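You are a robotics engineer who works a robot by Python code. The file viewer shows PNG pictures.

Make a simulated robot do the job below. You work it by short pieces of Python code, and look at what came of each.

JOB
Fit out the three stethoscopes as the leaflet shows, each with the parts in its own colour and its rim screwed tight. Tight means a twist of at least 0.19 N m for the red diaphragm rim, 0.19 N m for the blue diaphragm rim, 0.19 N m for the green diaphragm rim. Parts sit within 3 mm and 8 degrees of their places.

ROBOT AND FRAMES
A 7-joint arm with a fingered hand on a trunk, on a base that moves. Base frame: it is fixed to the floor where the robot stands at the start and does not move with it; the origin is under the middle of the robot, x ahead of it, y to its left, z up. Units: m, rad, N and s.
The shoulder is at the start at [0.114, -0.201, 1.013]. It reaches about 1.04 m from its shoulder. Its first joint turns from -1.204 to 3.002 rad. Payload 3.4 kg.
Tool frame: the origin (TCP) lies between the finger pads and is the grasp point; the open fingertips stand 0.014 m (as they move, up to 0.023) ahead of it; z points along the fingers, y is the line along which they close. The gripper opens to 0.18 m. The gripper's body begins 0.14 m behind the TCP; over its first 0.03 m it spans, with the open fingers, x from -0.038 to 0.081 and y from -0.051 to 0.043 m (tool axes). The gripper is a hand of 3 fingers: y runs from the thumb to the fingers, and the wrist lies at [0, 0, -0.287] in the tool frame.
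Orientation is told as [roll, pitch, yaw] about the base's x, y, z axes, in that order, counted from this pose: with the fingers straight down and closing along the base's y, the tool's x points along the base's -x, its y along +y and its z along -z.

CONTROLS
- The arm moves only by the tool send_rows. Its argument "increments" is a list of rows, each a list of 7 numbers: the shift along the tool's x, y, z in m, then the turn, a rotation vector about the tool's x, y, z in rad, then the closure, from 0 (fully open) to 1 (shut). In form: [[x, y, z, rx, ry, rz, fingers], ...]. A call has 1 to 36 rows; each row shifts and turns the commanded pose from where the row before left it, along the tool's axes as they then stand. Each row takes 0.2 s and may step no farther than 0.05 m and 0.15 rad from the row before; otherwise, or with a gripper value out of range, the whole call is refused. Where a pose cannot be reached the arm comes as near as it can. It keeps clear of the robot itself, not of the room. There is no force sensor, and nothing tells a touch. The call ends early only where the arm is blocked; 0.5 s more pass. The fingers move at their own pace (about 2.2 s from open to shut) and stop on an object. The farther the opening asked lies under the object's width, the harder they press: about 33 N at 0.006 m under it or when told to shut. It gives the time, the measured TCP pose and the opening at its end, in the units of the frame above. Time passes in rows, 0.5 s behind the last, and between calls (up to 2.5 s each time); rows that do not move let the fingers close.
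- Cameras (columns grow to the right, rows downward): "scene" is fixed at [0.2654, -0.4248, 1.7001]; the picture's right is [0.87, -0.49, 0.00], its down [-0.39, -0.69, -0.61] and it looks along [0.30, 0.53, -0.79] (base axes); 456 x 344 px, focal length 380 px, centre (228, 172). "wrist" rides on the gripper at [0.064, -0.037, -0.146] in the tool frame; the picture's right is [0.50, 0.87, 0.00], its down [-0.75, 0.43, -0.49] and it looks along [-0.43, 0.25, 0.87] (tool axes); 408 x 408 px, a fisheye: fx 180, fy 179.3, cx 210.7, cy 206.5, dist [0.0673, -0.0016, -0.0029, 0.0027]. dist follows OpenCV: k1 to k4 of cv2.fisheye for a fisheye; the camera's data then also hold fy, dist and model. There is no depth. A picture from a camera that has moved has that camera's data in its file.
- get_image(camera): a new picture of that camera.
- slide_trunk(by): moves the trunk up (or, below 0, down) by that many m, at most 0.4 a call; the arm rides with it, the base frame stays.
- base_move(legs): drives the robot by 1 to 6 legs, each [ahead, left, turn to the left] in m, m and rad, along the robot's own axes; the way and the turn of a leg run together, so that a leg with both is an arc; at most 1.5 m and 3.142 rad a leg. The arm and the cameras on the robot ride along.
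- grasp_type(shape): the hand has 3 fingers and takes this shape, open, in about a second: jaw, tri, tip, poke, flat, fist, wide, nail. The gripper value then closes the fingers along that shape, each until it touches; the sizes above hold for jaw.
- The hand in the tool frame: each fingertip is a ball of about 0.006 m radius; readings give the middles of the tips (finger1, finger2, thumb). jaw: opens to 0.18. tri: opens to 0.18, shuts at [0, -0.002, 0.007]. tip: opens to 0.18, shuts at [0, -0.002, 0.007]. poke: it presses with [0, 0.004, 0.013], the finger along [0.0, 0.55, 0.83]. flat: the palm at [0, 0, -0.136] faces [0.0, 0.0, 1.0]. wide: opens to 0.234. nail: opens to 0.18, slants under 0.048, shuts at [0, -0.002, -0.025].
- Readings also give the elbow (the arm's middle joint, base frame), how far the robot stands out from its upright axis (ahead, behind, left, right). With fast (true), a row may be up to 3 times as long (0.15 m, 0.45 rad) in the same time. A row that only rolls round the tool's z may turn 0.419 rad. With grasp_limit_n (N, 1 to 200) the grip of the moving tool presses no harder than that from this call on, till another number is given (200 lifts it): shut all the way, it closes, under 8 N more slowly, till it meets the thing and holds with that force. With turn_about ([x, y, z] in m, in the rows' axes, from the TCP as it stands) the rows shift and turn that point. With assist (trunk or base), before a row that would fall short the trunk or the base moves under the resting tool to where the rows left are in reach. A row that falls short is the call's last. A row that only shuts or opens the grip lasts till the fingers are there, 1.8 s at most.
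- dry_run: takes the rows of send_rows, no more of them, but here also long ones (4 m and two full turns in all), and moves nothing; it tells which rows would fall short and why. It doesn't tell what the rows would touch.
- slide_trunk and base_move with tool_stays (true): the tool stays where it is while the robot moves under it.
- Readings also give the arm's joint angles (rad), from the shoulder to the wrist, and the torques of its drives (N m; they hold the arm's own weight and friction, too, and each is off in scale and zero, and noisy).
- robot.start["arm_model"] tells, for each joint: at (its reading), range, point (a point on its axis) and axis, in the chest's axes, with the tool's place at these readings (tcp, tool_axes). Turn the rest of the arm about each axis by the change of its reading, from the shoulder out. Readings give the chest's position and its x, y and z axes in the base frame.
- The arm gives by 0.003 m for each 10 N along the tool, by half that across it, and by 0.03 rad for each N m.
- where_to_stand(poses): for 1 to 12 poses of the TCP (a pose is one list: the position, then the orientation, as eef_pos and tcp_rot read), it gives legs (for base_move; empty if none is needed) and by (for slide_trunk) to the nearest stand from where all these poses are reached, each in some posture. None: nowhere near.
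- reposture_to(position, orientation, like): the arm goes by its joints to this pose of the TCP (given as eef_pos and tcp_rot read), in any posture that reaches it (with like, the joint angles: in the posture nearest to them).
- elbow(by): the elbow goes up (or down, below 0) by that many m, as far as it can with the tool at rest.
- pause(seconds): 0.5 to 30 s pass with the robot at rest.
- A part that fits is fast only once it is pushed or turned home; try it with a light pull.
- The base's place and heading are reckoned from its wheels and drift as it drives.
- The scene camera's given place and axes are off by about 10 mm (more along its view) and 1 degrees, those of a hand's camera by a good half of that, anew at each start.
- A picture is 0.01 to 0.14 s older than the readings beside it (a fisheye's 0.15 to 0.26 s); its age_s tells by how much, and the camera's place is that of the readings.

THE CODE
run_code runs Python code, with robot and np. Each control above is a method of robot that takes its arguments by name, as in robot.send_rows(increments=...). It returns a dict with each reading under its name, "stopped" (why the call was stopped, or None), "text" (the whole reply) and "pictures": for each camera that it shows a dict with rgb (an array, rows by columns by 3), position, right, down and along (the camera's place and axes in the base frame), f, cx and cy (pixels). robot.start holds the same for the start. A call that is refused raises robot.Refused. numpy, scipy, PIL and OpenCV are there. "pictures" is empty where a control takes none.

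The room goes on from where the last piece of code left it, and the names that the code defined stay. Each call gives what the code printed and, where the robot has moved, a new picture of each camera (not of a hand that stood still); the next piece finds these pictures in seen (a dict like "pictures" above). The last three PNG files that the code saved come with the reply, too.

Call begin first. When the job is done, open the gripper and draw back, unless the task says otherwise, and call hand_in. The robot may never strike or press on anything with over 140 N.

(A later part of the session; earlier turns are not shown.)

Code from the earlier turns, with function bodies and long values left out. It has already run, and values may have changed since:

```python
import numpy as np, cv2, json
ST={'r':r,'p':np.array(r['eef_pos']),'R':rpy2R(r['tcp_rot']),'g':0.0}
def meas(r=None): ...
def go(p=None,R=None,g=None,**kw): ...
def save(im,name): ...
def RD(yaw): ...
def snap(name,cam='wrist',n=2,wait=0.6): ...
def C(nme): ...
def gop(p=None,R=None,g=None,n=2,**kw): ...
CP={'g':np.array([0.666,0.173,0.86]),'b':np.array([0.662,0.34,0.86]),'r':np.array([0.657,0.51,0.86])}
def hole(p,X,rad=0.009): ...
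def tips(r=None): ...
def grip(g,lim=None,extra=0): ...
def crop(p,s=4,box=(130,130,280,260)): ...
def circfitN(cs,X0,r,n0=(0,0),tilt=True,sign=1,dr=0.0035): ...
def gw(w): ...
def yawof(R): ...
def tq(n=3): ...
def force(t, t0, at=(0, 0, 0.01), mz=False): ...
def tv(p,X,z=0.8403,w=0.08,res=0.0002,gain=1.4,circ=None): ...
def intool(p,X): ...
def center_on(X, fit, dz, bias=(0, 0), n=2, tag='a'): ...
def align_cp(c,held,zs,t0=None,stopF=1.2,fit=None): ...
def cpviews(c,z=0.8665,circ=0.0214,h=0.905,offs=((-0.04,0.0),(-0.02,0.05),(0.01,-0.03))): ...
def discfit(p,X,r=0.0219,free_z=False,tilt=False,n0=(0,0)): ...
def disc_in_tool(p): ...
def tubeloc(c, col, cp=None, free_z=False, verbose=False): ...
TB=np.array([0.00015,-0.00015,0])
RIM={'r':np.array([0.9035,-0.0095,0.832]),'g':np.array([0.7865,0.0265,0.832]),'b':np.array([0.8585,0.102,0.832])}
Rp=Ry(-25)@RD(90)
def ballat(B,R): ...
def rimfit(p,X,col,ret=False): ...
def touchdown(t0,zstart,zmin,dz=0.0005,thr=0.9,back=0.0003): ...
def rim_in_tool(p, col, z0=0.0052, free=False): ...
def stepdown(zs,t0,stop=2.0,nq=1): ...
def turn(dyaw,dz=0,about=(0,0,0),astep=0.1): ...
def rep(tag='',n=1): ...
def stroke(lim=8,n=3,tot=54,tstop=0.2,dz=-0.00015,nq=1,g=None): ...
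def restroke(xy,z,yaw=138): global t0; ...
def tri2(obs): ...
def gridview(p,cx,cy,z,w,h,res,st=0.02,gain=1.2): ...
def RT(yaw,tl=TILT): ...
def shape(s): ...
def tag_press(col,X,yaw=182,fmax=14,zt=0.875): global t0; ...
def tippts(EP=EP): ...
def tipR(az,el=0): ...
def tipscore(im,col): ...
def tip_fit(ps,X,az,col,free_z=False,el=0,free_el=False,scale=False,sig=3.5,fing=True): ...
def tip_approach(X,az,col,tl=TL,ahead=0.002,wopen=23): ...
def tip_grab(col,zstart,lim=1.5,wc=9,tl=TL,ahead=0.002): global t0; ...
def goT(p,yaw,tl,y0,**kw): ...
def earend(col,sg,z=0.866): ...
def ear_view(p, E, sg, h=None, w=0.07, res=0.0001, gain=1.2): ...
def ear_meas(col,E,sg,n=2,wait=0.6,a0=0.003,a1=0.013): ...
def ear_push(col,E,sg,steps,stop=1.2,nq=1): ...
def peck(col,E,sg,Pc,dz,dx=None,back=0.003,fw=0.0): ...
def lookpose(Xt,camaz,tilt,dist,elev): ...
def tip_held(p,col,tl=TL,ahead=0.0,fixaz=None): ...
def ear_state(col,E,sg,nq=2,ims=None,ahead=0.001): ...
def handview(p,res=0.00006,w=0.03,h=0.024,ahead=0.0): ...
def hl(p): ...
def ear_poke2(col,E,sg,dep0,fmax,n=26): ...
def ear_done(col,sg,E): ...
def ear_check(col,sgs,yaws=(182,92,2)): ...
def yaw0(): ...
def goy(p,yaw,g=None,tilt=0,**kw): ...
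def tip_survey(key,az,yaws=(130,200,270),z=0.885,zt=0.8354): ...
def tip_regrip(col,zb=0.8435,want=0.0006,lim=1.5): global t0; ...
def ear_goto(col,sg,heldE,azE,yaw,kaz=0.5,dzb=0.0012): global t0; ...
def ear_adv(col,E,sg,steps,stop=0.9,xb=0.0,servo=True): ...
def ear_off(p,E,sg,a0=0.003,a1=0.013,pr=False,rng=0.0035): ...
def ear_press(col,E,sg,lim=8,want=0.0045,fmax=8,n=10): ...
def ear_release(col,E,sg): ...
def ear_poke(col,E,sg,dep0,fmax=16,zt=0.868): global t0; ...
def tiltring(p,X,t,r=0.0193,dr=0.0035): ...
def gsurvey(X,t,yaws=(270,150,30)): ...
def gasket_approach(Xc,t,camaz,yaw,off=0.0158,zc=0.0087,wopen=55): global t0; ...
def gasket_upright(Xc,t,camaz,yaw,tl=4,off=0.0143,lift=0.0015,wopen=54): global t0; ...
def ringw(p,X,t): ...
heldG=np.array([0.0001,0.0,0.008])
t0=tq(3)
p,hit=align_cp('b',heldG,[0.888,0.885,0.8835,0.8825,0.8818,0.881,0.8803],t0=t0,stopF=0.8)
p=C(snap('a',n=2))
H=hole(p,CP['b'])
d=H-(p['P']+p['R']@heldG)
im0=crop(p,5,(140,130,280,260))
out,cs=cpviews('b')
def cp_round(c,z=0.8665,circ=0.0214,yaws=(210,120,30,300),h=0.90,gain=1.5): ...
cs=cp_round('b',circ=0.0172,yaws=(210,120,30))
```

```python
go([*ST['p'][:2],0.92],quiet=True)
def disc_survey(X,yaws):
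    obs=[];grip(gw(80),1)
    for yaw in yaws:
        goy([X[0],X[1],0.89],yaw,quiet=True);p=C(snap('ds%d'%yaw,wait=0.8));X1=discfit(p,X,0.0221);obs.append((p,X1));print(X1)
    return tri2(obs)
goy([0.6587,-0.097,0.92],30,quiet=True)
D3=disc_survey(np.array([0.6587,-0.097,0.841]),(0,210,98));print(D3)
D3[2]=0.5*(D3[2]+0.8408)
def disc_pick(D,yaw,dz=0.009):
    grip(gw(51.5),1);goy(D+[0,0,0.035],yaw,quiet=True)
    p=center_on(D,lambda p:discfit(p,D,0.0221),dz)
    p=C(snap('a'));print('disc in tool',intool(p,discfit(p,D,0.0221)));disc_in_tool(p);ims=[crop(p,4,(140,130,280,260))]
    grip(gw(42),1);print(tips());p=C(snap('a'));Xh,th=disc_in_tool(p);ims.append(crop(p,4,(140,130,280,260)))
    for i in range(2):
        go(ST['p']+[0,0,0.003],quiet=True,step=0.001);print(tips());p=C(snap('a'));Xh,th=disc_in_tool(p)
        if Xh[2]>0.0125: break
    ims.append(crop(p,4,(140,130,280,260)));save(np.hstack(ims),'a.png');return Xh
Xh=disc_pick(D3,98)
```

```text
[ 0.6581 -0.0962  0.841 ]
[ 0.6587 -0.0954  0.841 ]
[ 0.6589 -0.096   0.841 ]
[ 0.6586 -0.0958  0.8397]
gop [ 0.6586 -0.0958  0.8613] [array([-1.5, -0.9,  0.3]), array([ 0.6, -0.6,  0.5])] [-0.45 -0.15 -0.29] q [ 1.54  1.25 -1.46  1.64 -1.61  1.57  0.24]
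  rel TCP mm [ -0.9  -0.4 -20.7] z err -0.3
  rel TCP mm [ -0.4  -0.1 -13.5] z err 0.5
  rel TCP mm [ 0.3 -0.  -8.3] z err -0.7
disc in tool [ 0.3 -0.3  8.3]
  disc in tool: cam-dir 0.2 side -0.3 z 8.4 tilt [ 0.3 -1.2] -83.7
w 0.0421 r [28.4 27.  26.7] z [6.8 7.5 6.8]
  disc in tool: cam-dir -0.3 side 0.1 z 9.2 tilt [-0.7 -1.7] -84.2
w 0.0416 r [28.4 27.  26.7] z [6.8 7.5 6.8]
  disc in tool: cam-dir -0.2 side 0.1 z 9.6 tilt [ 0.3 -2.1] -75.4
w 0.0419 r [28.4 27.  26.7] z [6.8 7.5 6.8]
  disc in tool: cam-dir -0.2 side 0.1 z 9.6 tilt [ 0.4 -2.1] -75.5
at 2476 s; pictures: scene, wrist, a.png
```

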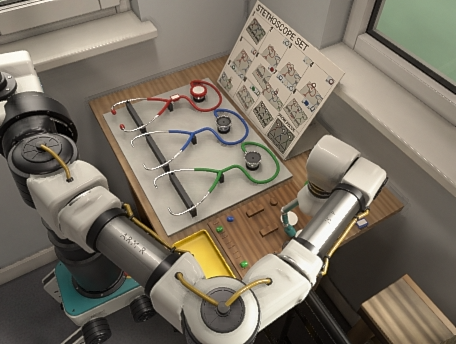

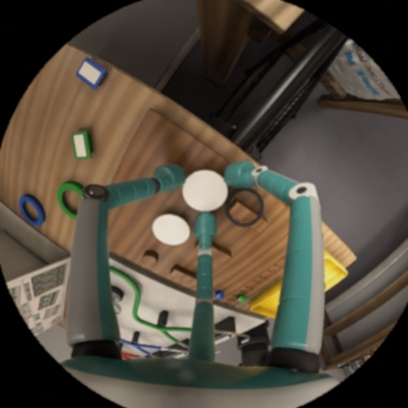

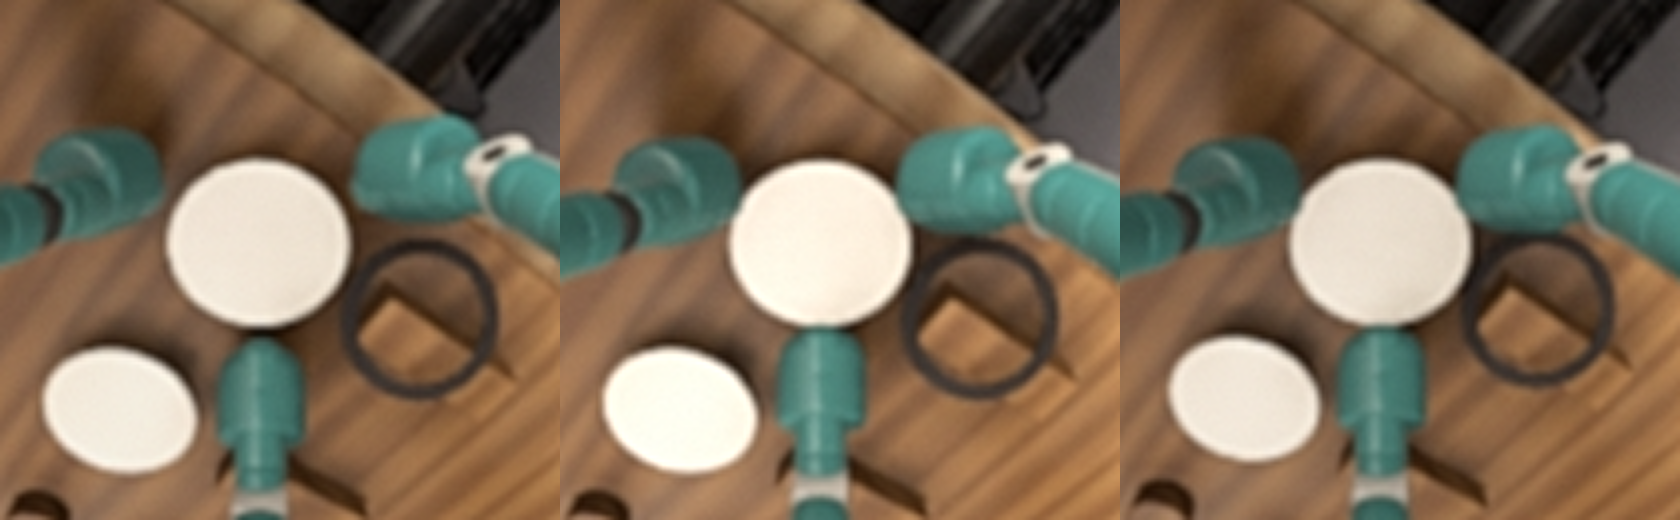

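```python
def disc_place(c,heldD):
    global t0
    go([*ST['p'][:2],0.90],quiet=True,step=0.008)
    goy([*CP[c][:2],0.90],120,quiet=True,step=0.014,astep=0.06);print(tips())
    gop([*CP[c][:2],0.892],RD(120),step=0.005)
    p=C(snap('a',n=3));Xh,th=disc_in_tool(p);t0=tq(3)
    p,hit=align_cp(c,heldD,[0.888,0.885,0.8835,0.8825,0.8818,0.881,0.8803],t0=t0,stopF=0.8,fit=lambda p:tubeloc(p,c)-TB)
    p=C(snap('a',n=2));H=tubeloc(p,c)-TB;d=H-(p['P']+p['R']@heldD);print(hit,np.round(d*1000,1),tips());disc_in_tool(p)
    save(crop(p,5,(140,130,280,260)),'a.png');return d
heldD=np.array([-0.0001,0.0002,0.0097])
d=disc_place('b',heldD)
```

```text
w 0.0419 r [28.4 27.  26.7] z [6.8 7.5 6.8]
gop [0.6632 0.34   0.892 ] [array([-0. , -0.2,  2.6]), array([0.8, 0.3, 0.2])] [-0.04 -0.1   0.08] q [ 1.62  0.35 -1.46  1.56 -1.62  1.66  0.68]
  disc in tool: cam-dir -0.5 side -0.1 z 11.0 tilt [-0.8 -6.3] -23.3
  z 0.8880 meas 0.8871 off mm [0.3 0.8] F [ 0.1 -0.   0.2]
  z 0.8850 meas 0.8839 off mm [0.4 0.4] F [0.  0.  0.2]
  z 0.8835 meas 0.8837 off mm [-0.2 -0. ] F [-0.  -0.   0.3]
  z 0.8825 meas 0.8809 off mm [0.9 0.3] F [0.7 0.  1.9]
True [ 0.9  0.3 -6.1] w 0.0421 r [28.4 27.  26.7] z [6.8 7.5 6.8]
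  disc in tool: cam-dir 3.2 side -1.1 z 3.4 tilt [7.4 6.5] -22.1
at 2496 s; pictures: scene, wrist, a.png
```

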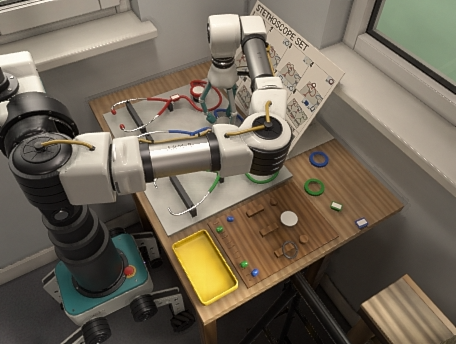

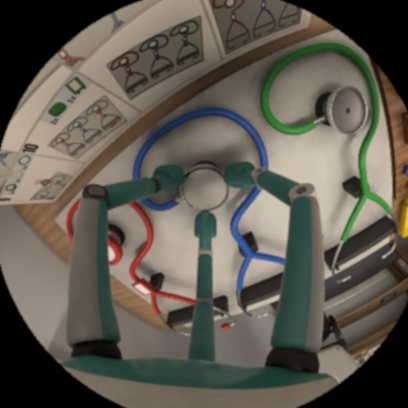

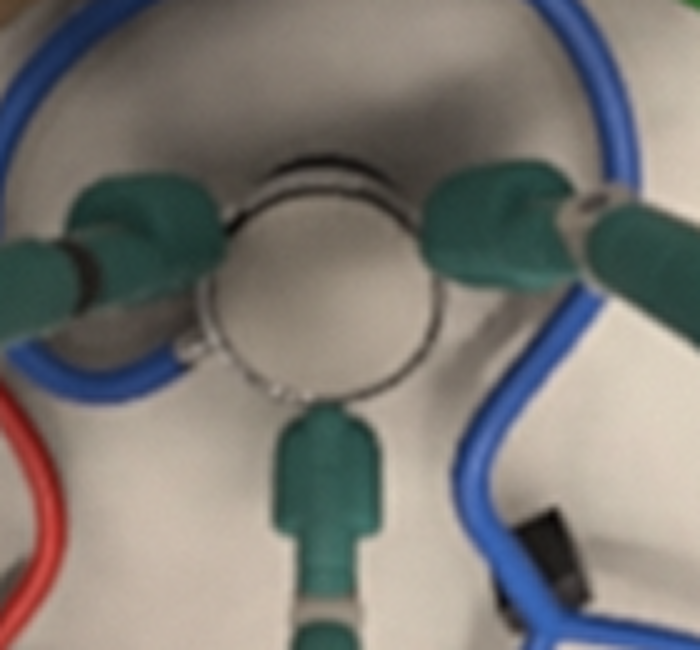

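```python
go(ST['p']+[0.0006,0.0002,0.0007],quiet=True)
p=C(snap('a',n=2));H=tubeloc(p,'b')-TB;d=H-(p['P']+p['R']@heldD);print(np.round(d*1000,1),tips());im0=crop(p,5,(140,130,280,260))
grip(gw(54));p=C(snap('a',n=2));save(np.hstack([im0,crop(p,5,(140,130,280,260))]),'b.png')
go([*ST['p'][:2],0.90],quiet=True,step=0.006)
cs=cp_round('b',z=0.868,circ=0.0221,yaws=(120,210,300,30),gain=1.2)
for p in cs: print(discfit(p,CP['b']+[0,0,0.003],0.0221)-(tubeloc(p,'b')-TB))
```

```text
[ 0.4 -0.1 -6.2] w 0.0416 r [27.7 27.  27.4] z [7.  7.5 8.7]
[-0.0008  0.0001  0.003 ]
[0.003  0.0021 0.003 ]
[-0.0007 -0.0001  0.003 ]
[-0.0002  0.0002  0.003 ]
at 2520 s; pictures: scene, wrist, b.png, a.png
```

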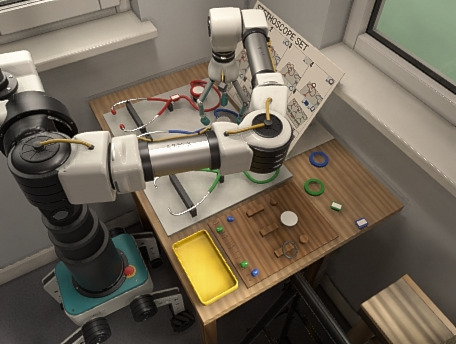

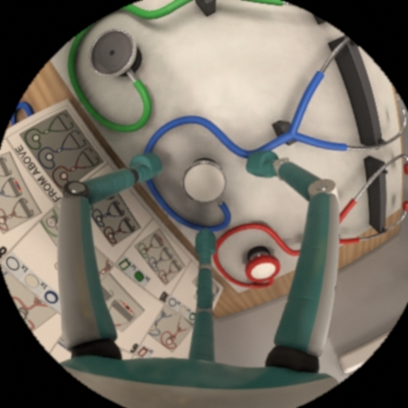

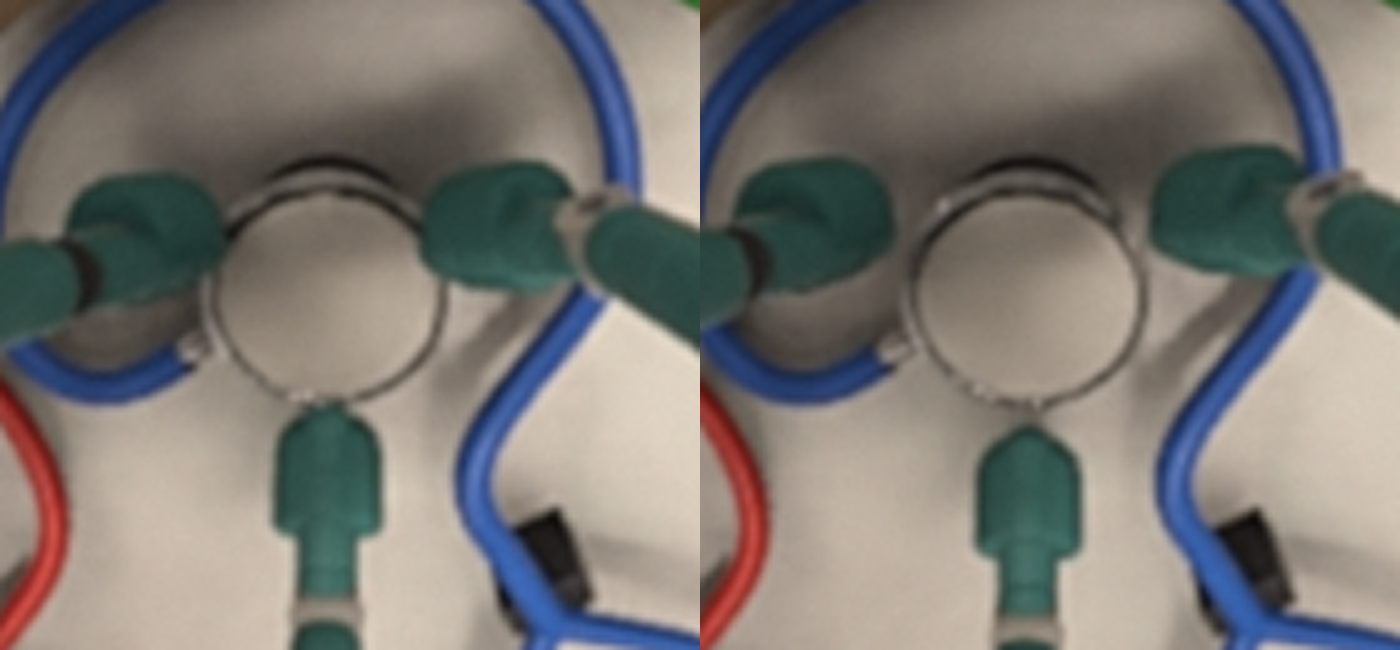

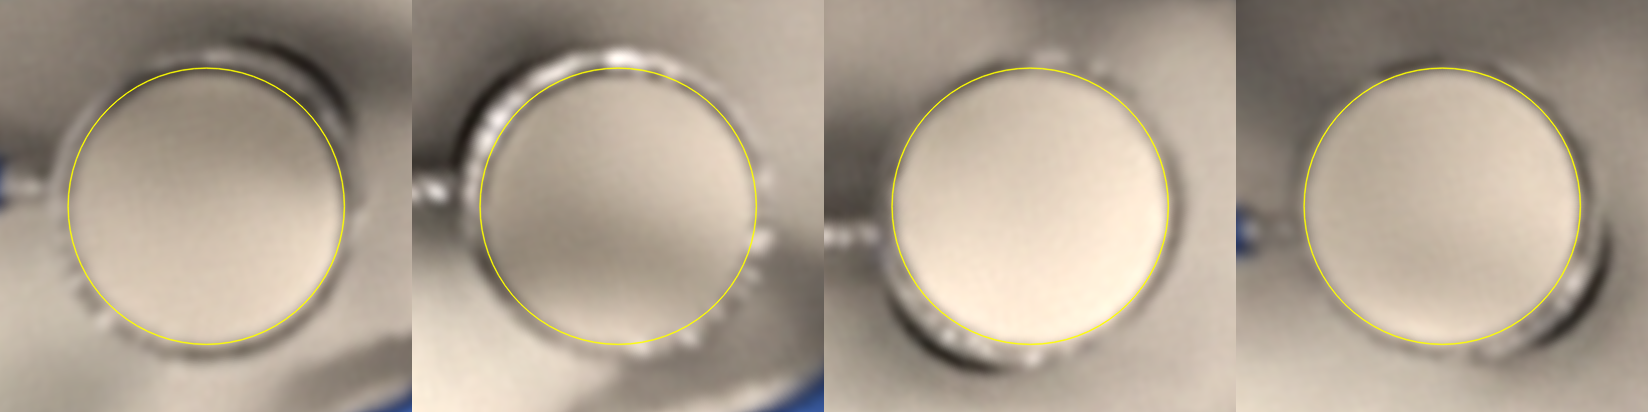

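```python
print(Rp, np.degrees(np.arccos(-Rp[2,2])), np.degrees(np.arctan2(Rp[1,2],Rp[0,2])), yawof(Rp))
go([*ST['p'][:2],0.93],quiet=True)
goy([0.70,0.10,0.93],40,quiet=True);goy([0.79,0.04,0.91],40,quiet=True)
p=C(snap('br0',wait=0.8));print(rimfit(p,RIM['b'],'b',ret=True),rimfit(p,RIM['g'],'g',ret=True))
save(gridview(p,0.82,0.04,0.826,0.36,0.26,0.0003,st=0.04),'a.png')
```

```text
[[-0.     -0.9063  0.4226]
 [-1.      0.      0.    ]
 [-0.     -0.4226 -0.9063]] 24.99999999999999 0.0 89.99999999999999
(array([0.8583, 0.1046, 0.8297]), 144, np.float64(0.394483821736663)) (array([0.7846, 0.0283, 0.8291]), 144, np.float64(0.4330627414371103))
at 2525 s; pictures: scene, wrist, a.png
```

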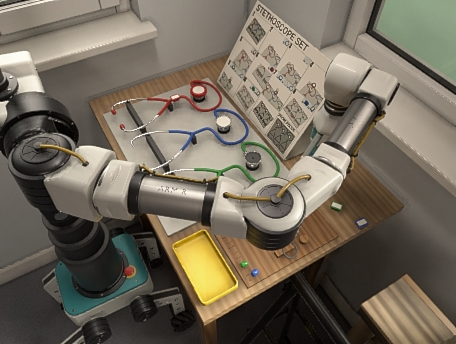

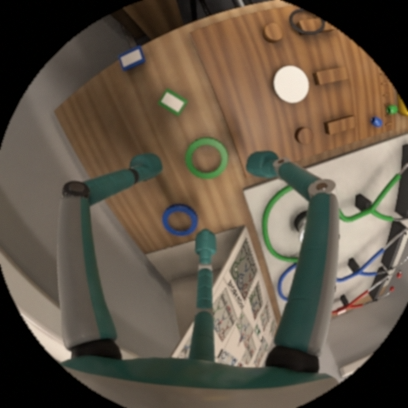

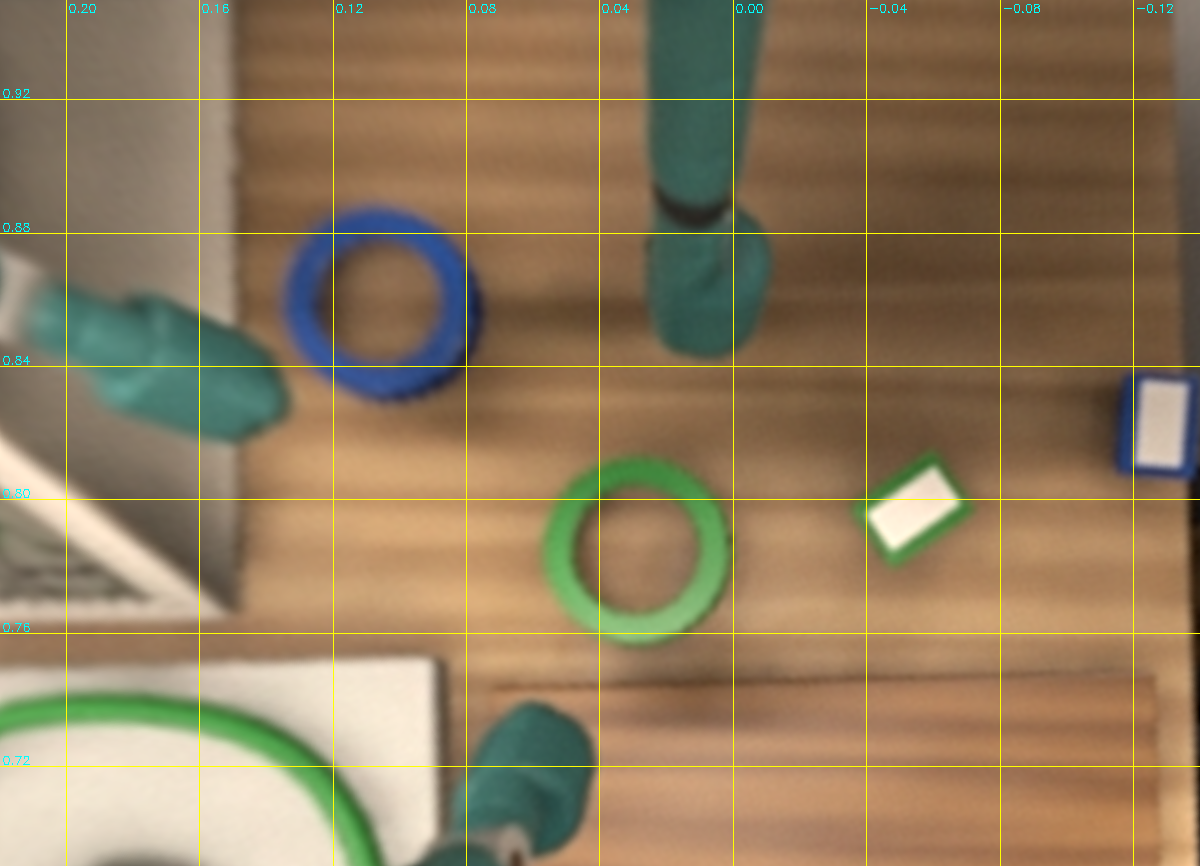

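```python
RIM['b']=np.array([0.8583,0.1046,0.8297])
go([0.80,0.04,0.92],quiet=True);shape('poke');grip(0,30)
Rq=RT(135,28);goT([0.81,0.05,0.90],135,28,yaw0(),quiet=True)
B=np.array([0.8583,0.1046,0.85]);gop(ballat(B,Rq),Rq,step=0.012)
p=C(snap('a'));X=rimfit(p,RIM['b'],'b',ret=True);print(X,p['P']+p['R'][:,2]*0.007,ST['r']['elbow'])
save(crop(p,4,(130,120,290,260)),'a.png')
```

```text
gop [0.856  0.1023 0.8562] [array([-0.4, -0.6,  0.7]), array([ 0.2, -0.7,  0.9])] [0.09 0.12 0.22] q [ 1.47  0.89 -1.42  1.37 -1.53  1.08 -0.37]
(array([0.8578, 0.105 , 0.8297]), 65, np.float64(0.35735745138741726)) [0.8572 0.1044 0.8494] [0.4506, -0.1799, 1.1162]
at 2537 s; pictures: scene, wrist, a.png
```

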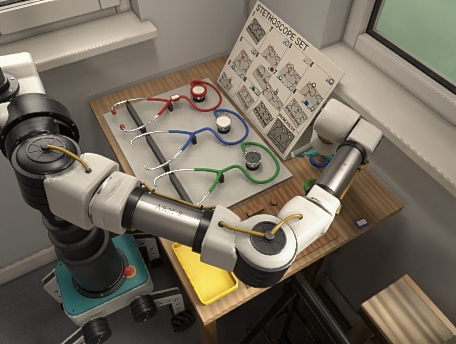

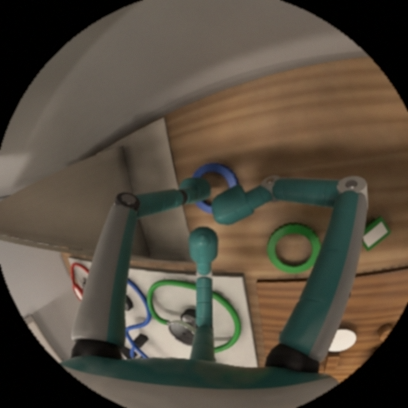

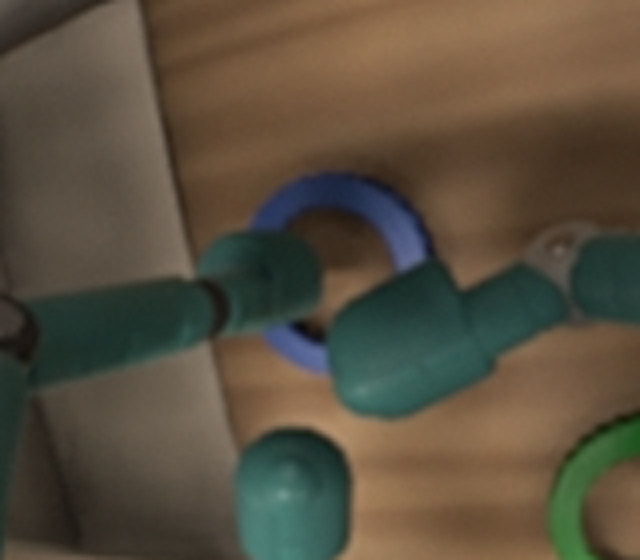

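```python
go(ballat([0.8583,0.1046,0.833],Rq),quiet=True,step=0.004);t0=tq(2)
zc=touchdown(t0,ST['p'][2]-0.002,ST['p'][2]-0.009,dz=0.0006,thr=0.9,back=0.0012)
z=ST['p'][2]
for B in ([0.857,0.06,0],[0.854,0.02,0],[0.851,-0.014,0]):
    go([*ballat(B,Rq)[:2],z],quiet=True,step=0.004);print(meas()[0],np.round(force(tq(1),t0),1))
go(ST['p']+[0,0.008,0],quiet=True,step=0.003);go(ST['p']+[0,0,0.04],quiet=True,step=0.006)
go([0.81,0.0,0.905],quiet=True);goy([0.81,0.0,0.905],40,quiet=True);shape('jaw');grip(gw(63),3)
p=C(snap('br1',wait=0.8));X=rimfit(p,[0.851,-0.003,0.8297],'b',ret=True);print(X);RIM['b']=X[0]
save(gridview(p,0.82,0.0,0.826,0.26,0.2,0.0003,st=0.04),'a.png')
```

```text
touch at cmd z 0.8326 F [ 0.7 -0.3  2.4]
[0.8551 0.0584 0.8326] [-0.3 -0.2  0.7]
[0.853  0.0165 0.8346] [-0.1 -0.4  0.7]
[ 0.8488 -0.0171  0.8335] [-0.2 -0.6  1.2]
(array([ 0.8511, -0.002 ,  0.8297]), 102, np.float64(0.46931167146912733))
at 2570 s; pictures: scene, wrist, a.png
```

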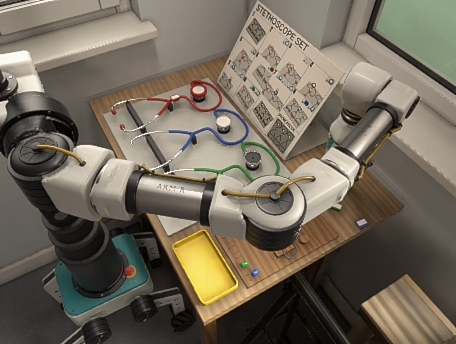

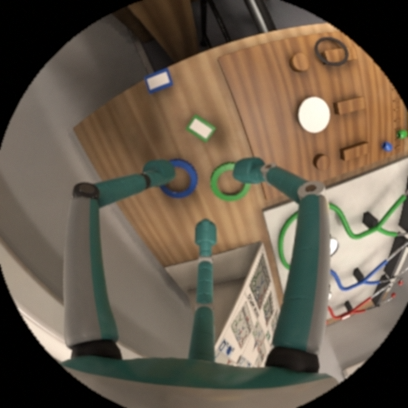

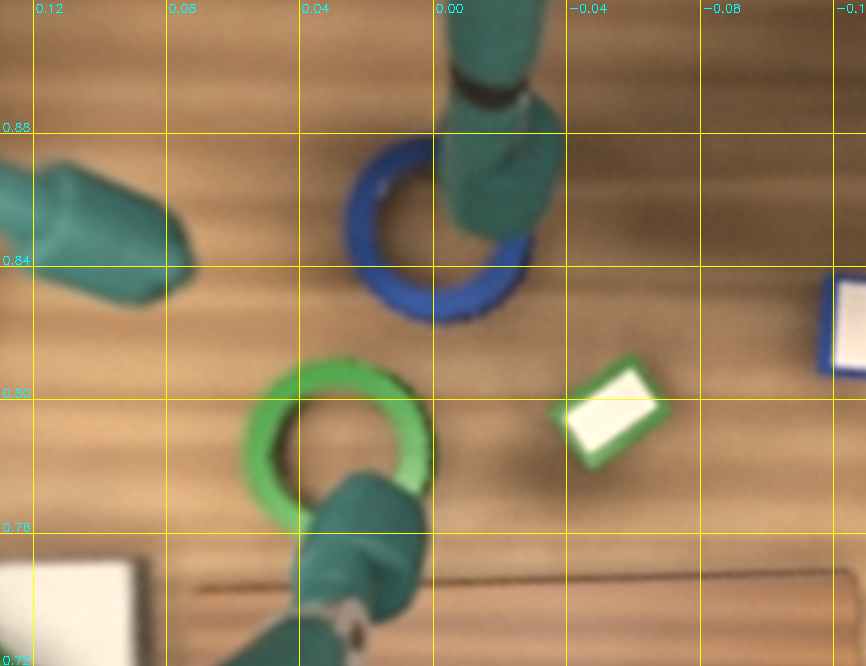

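```python
def rim_pick(col,yaw):
    global t0
    X=RIM[col];grip(gw(63),3);goy([X[0],X[1],0.875],yaw,quiet=True)
    p=center_on(X,lambda p:rimfit(p,X,col),0.0085)
    t0=tq(2);zc=touchdown(t0,0.837,0.830,dz=0.0005,thr=0.9,back=0.0004)
    p=C(snap('a'));print(p['P'],np.round(1000*(rimfit(p,X,col)-p['P']),1));ims=[crop(p,4,(140,130,280,260))]
    grip(gw(51),3);print(tips(),np.round(force(tq(1),t0),1));p=C(snap('a'));rim_in_tool(p,col,free=True);ims.append(crop(p,4,(140,130,280,260)))
    for i in range(2):
        go(ST['p']+[0,0,0.003],quiet=True,step=0.0015);print(tips());p=C(snap('a'));Xt=rim_in_tool(p,col,free=True)
    robot.pause(seconds=8);p=C(snap('a'));Xt=rim_in_tool(p,col,free=True);print(tips())
    ims.append(crop(p,4,(140,130,280,260)));save(np.hstack(ims),'a.png');return Xt
Xt=rim_pick('b',45)
```

```text
gop [ 0.8511 -0.002   0.8502] [array([-0.1,  1.1, -0. ]), array([ 0.2,  0.1, -0.5])] [ 0.15 -0.02 -0.3 ] q [ 1.59  0.68 -1.49  0.92 -1.64  1.56  1.02]
  rel TCP mm [  0.5   0.3 -20.8] z err 0.3
  rel TCP mm [ -0.2  -0.2 -11.9] z err -0.6
  rel TCP mm [-0.4  0.5 -7.8] z err -0.7
  touch at cmd z 0.8351 F [-0.3  0.   1.9]
[ 0.8526 -0.0021  0.8336] [-0.3 -0.1 -3.9]
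w 0.0527 r [33.4 32.5 31.8] z [6.5 7.1 6.9] [ 0.1 -0.1  0.1]
  rim in tool: cam-dir 1.1 side 0.2 z 3.9 n 124 rms 0.37
w 0.0524 r [33.4 32.5 31.8] z [6.5 7.1 6.9]
  rim in tool: cam-dir 1.0 side 0.2 z 4.1 n 124 rms 0.33
w 0.0524 r [33.4 32.5 31.8] z [6.5 7.1 6.9]
  rim in tool: cam-dir 1.1 side 0.2 z 4.2 n 124 rms 0.34
  rim in tool: cam-dir 0.6 side 0.6 z 4.4 n 124 rms 0.36
w 0.0530 r [32.9 32.5 31.8] z [7.  7.1 6.9]
at 2600 s; pictures: scene, wrist, a.png
```

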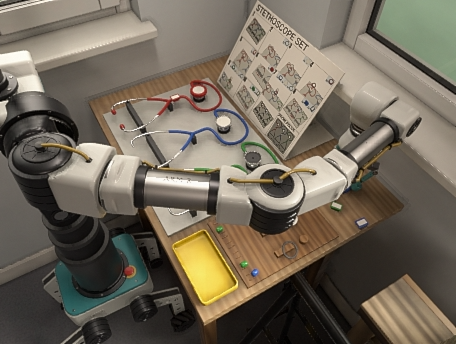

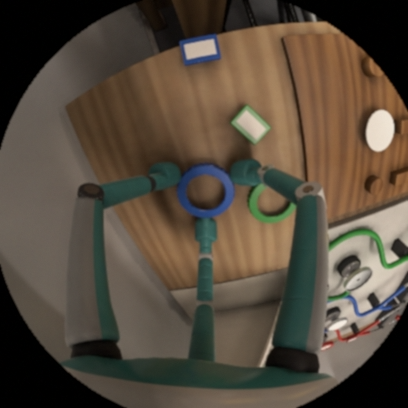

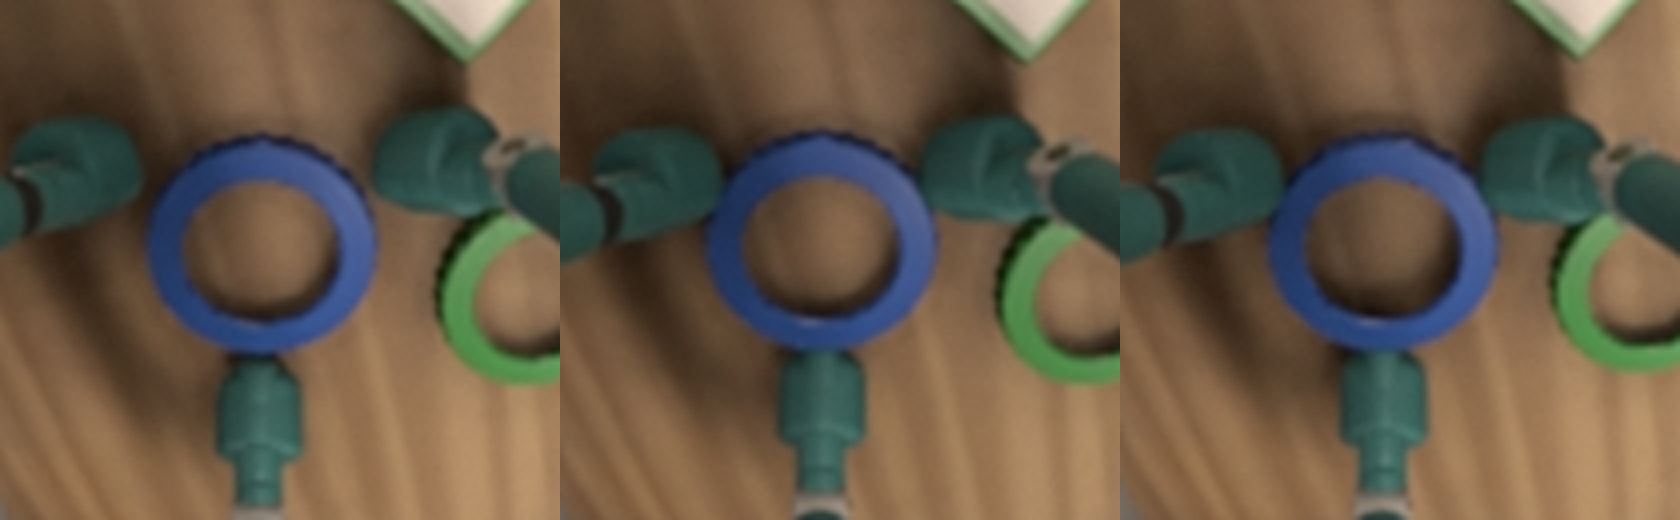

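```python
import inspect
go([*ST['p'][:2],0.86],quiet=True,step=0.004)
p=C(snap('a'));Xt=rim_in_tool(p,'b',free=True);print(tips())
go([*ST['p'][:2],0.90],quiet=True,step=0.008)
goy([0.72,0.02,0.915],70,step=0.012,astep=0.06,quiet=True)
p=C(snap('a'));Xt=rim_in_tool(p,'b',free=True);print(tips())
save(crop(p,4,(140,130,280,260)),'a.png')
```

```text
rim in tool: cam-dir 0.9 side 0.8 z 3.7 n 124 rms 0.58
w 0.0530 r [32.9 32.5 31.8] z [7.  7.1 6.9]
  rim in tool: cam-dir 1.5 side 0.6 z 3.0 n 126 rms 0.72
w 0.0516 r [33.7 32.5 31.6] z [7.2 7.1 8.5]
at 2608 s; pictures: scene, wrist, a.png
```

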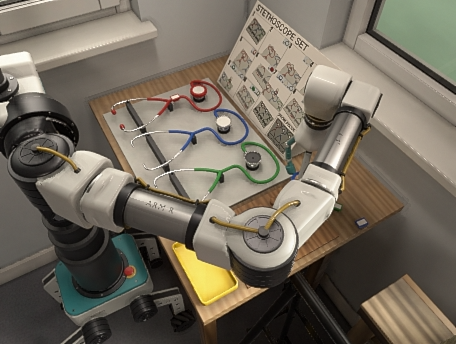

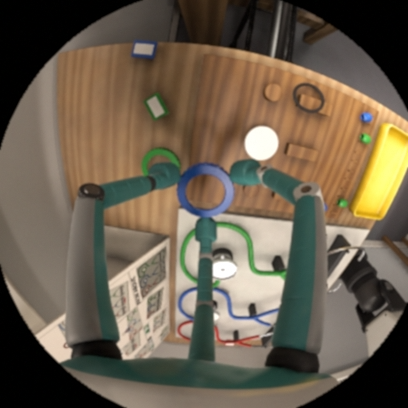

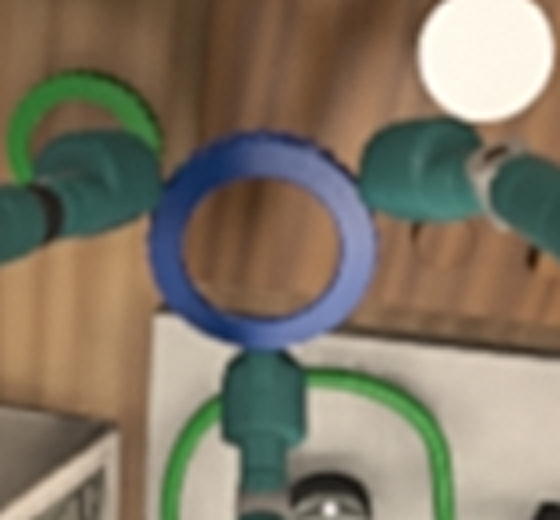

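```python
p=C(snap('a'));Xt=rim_in_tool(p,'b',free=True);print(tips())
goy([0.68,0.15,0.915],100,step=0.012,astep=0.06,quiet=True)
p=C(snap('a'));Xt=rim_in_tool(p,'b',free=True);print(tips())
goy([*CP['b'][:2],0.905],136,step=0.012,astep=0.06,quiet=True)
gop([*CP['b'][:2],0.895],n=2,step=0.005)
p=C(snap('a'));Xt=rim_in_tool(p,'b',free=True);print(tips())
save(crop(p,4,(140,130,280,260)),'a.png')
```

```text
rim in tool: cam-dir 1.4 side 0.6 z 3.2 n 127 rms 0.72
w 0.0516 r [33.7 32.5 31.6] z [7.2 7.1 8.5]
  rim in tool: cam-dir 0.3 side -0.3 z 4.6 n 120 rms 1.28
w 0.0533 r [32.4 32.5 32. ] z [7.3 7.1 7. ]
gop [0.6632 0.34   0.895 ] [array([ 0.4, -2.1, -0.3]), array([-1.5, -0.5,  0.8])] [-0.29  0.16 -0.02] q [ 1.66  0.35 -1.52  1.55 -1.58  1.62  0.4 ]
  rim in tool: cam-dir 1.7 side -0.0 z 2.2 n 116 rms 1.34
w 0.0533 r [34.  32.2 32.8] z [6.4 7.  7.2]
at 2619 s; pictures: scene, wrist, a.png
```

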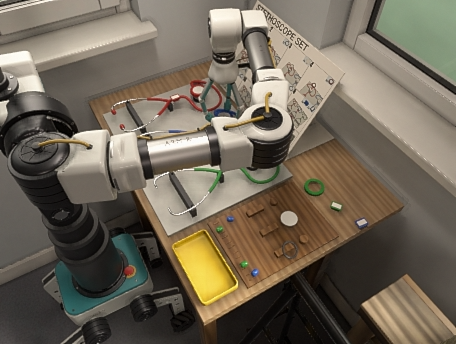

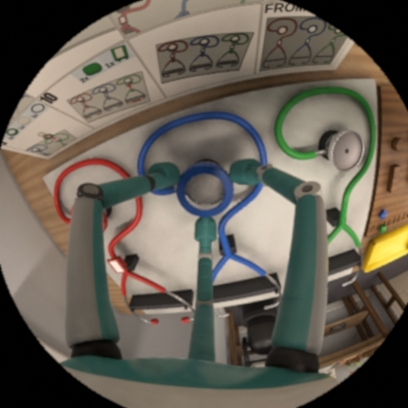

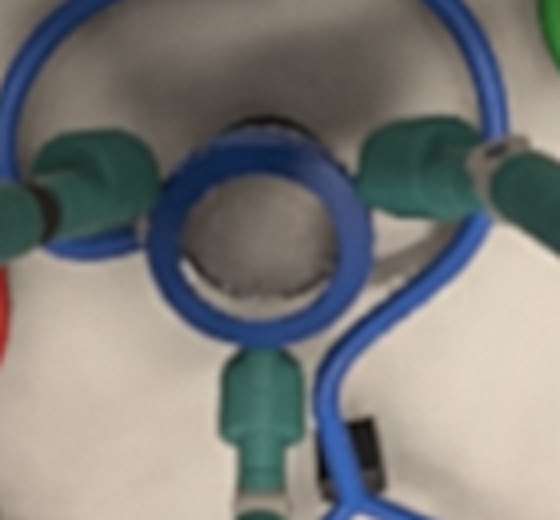

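```python
heldB=np.array([0.0007,0.0002,0.012])
t0=tq(3)
p,hit=align_cp('b',heldB,[0.892,0.888,0.885,0.883],t0,fit=lambda p:tubeloc(p,'b')-TB)
print(tips());Xt=rim_in_tool(p,'b')
save(crop(p,5,(140,130,280,260)),'a.png')
```

```text
z 0.8920 meas 0.8922 off mm [-1.6  0.8] F [0.  0.1 0.1]
  z 0.8880 meas 0.8876 off mm [ 0.1 -0.2] F [0.  0.  0.1]
  z 0.8850 meas 0.8840 off mm [0.8 0.1] F [ 0.1 -0.1  0.3]
  z 0.8830 meas 0.8821 off mm [-0.   0.6] F [0.2 0.1 0.1]
w 0.0533 r [32.4 32.2 33.4] z [6.9 7.  6.8]
  rim in tool: cam-dir 0.7 side 0.3 z 5.2 n 122 rms 1.17
at 2627 s; pictures: scene, wrist, a.png
```

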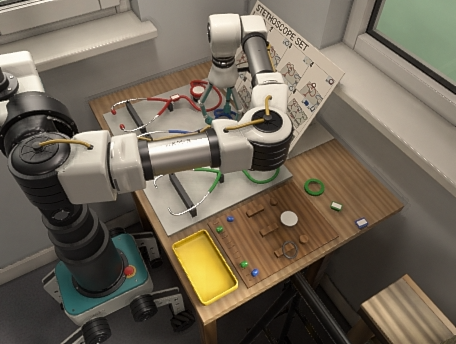

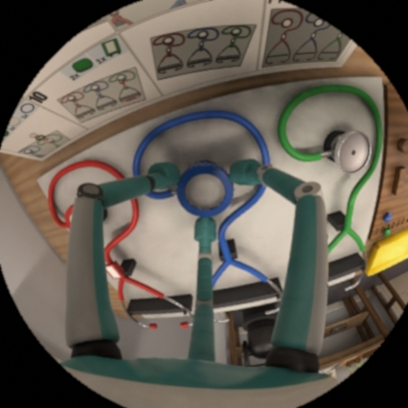

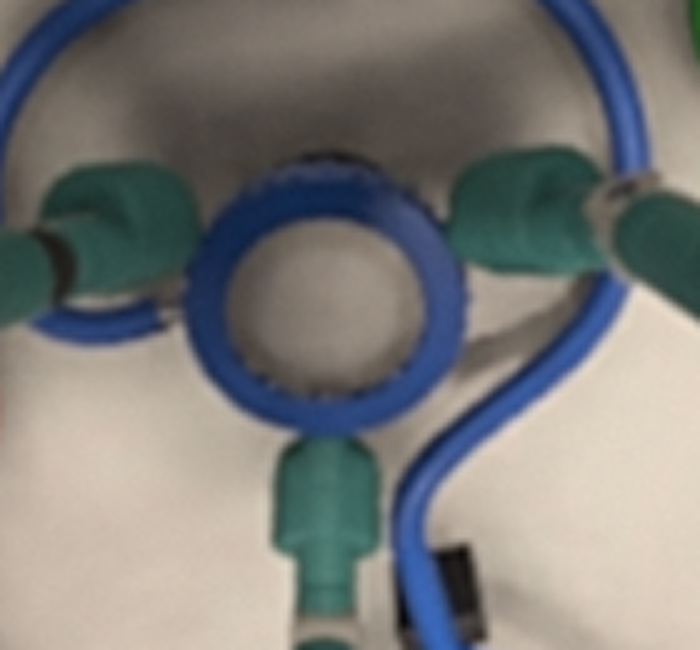

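```python
p,hit=align_cp('b',heldB,[0.8815,0.880],t0,fit=lambda p:tubeloc(p,'b')-TB)
if not hit: hit=stepdown(np.arange(0.8795,0.8735,-0.0005),t0,stop=2.0)
print(tips());p=C(snap('a'));Xt=rim_in_tool(p,'b',free=True);print(p['P'], np.round(1000*(tubeloc(p,'b')-TB-p['P']-p['R']@heldB),1))
save(crop(p,5,(140,130,280,260)),'a.png')
```

```text
z 0.8815 meas 0.8817 off mm [ 0.1 -0.2] F [ 0.3 -0.3  0.3]
  z 0.8800 meas 0.8786 off mm [-0.4  0.5] F [0.4 0.5 0.5]
  z 0.8795 meas 0.8783 F [ 1.8 -0.8 -0. ] t7 0.00
  z 0.8790 meas 0.8775 F [ 2.2 -1.3  0.5] t7 -0.01
  z 0.8785 meas 0.8777 F [ 2.6 -1.1  1. ] t7 -0.03
  z 0.8780 meas 0.8774 F [ 2.7 -1.1  2.3] t7 -0.02
w 0.0538 r [34.2 32.6 33.4] z [7.3 5.8 6.8]
  rim in tool: cam-dir 1.3 side 0.8 z 5.6 n 123 rms 1.27
[0.6625 0.3414 0.8778] [ 0.4  0.  -0.7]
at 2635 s; pictures: scene, wrist, a.png
```

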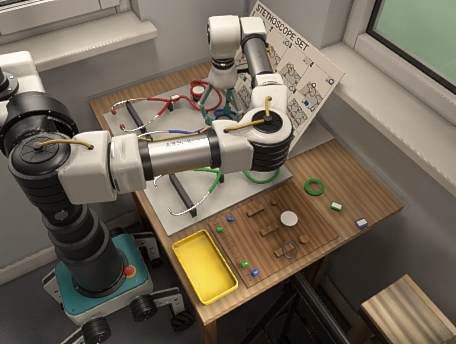

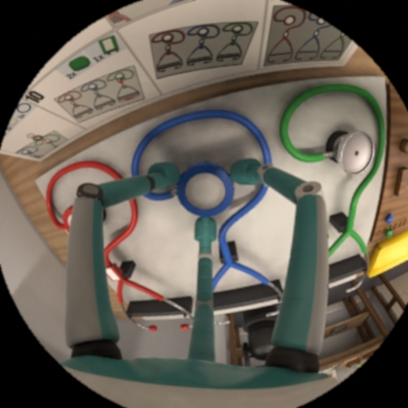

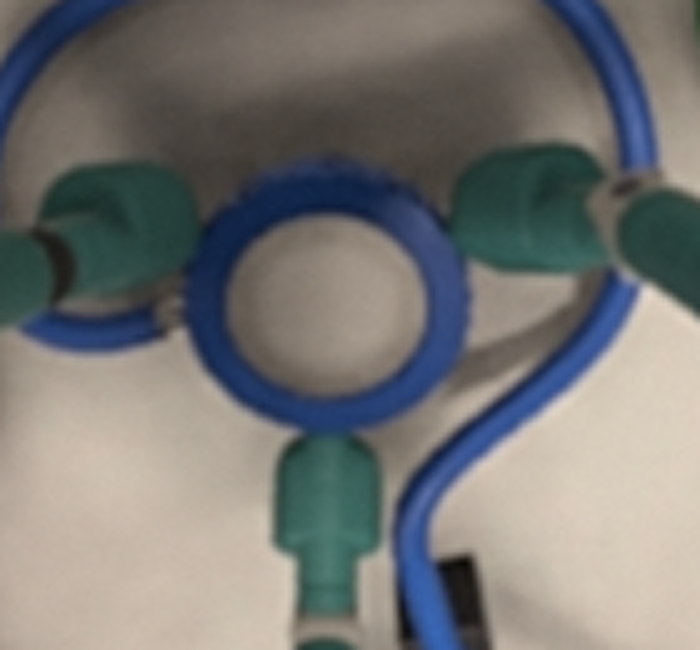

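```python
go(ST['p']+[0.0004,-0.0002,0],quiet=True);rep('eased',2)
go(ST['p']+[0.0002,-0.0001,-0.0003],quiet=True);rep('eased',2)
for i in range(4):
    turn(-13,-0.0001);F,t7=rep('turn')
    if abs(t7)>0.1: break
print(tips());p=C(snap('a'));Xt=rim_in_tool(p,'b',free=True);print(p['P'], np.round(1000*(tubeloc(p,'b')-TB-p['P']-p['R']@heldB),1))
save(crop(p,5,(140,130,280,260)),'a.png')
```

```text
eased yaw 136.0 lag 0.02 z cmd 0.8780 meas 0.8774 F [ 2.7 -1.1  2. ] t7 -0.012 w 53.8
  eased yaw 136.0 lag 0.02 z cmd 0.8777 meas 0.8772 F [ 1.6 -0.1  2.8] t7 -0.012 w 53.8
  turn yaw 123.0 lag -0.16 z cmd 0.8776 meas 0.8779 F [ 1.3 -1.1  3.1] t7 0.043 w 53.8
  turn yaw 110.0 lag -0.05 z cmd 0.8775 meas 0.8778 F [2.3 0.4 3. ] t7 0.023 w 54.1
  turn yaw 97.0 lag -0.17 z cmd 0.8774 meas 0.8775 F [ 2.1 -0.1  3. ] t7 0.033 w 53.7
  turn yaw 84.0 lag -0.00 z cmd 0.8773 meas 0.8773 F [ 2.9 -0.2  2.9] t7 0.043 w 54.8
w 0.0548 r [32.2 32.1 34.2] z [7.3 6.5 7.7]
  rim in tool: cam-dir 0.9 side -1.4 z 4.6 n 122 rms 1.31
[0.662  0.3407 0.8768] [1.3 0.3 0.3]
at 2644 s; pictures: scene, wrist, a.png
```

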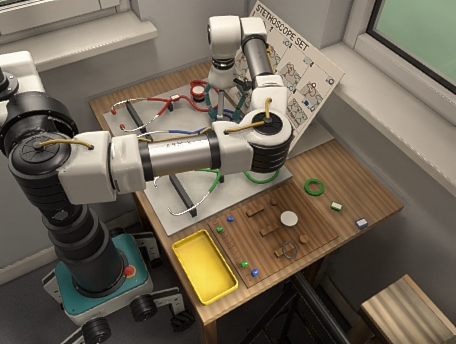

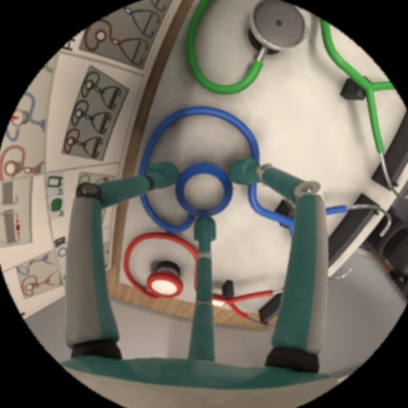

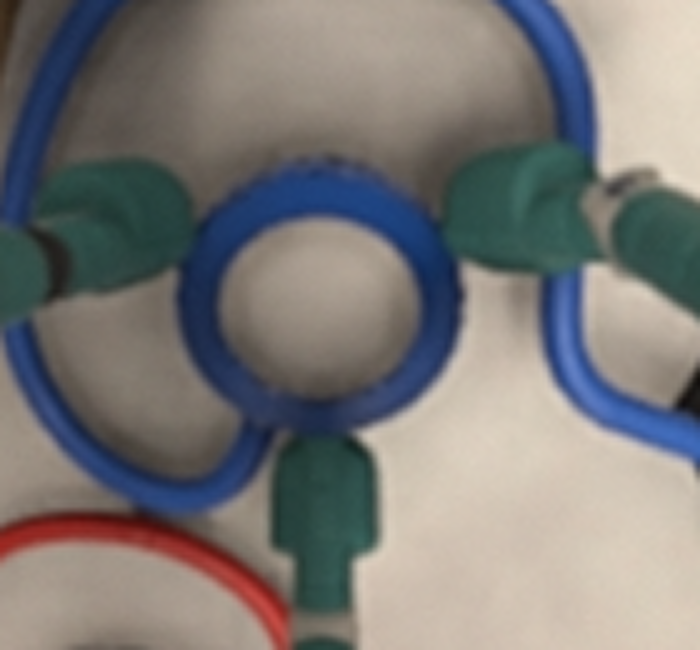

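```python
xy=np.array([0.6634,0.3404])
restroke(xy,0.8757)
p=C(snap('a'));Xt=rim_in_tool(p,'b',z0=0.003);Xt2=rim_in_tool(p,'b',free=True);print(p['P'], np.round(1000*(tubeloc(p,'b')-TB-p['P']),1), np.round(1000*p['R']@Xt,1))
save(crop(p,5,(140,130,280,260)),'a.png')
stroke(8,tstop=0.12)
```

```text
rim in tool: cam-dir -0.4 side 0.1 z 3.0 n 131 rms 1.23
  rim in tool: cam-dir -0.7 side 0.1 z 3.5 n 131 rms 1.16
[0.6632 0.3397 0.8749] [-0.5  0.1 -9.7] [-0.4  0.  -3. ]
  grip yaw 138.0 lag -0.03 z cmd 0.8757 meas 0.8740 F [-0.4  1.5 -1.8] t7 -0.035 w 53.6
  turn yaw 120.0 lag 0.15 z cmd 0.8757 meas 0.8738 F [ 1.1  0.4 -0.6] t7 0.005 w 53.8
  turn yaw 102.0 lag 0.10 z cmd 0.8756 meas 0.8743 F [-1.4 -0.4 -4.8] t7 0.015 w 53.9
  turn yaw 84.0 lag -0.06 z cmd 0.8756 meas 0.8741 F [-1.4 -1.  -2.7] t7 -0.005 w 52.8
at 2658 s; pictures: scene, wrist, a.png
```

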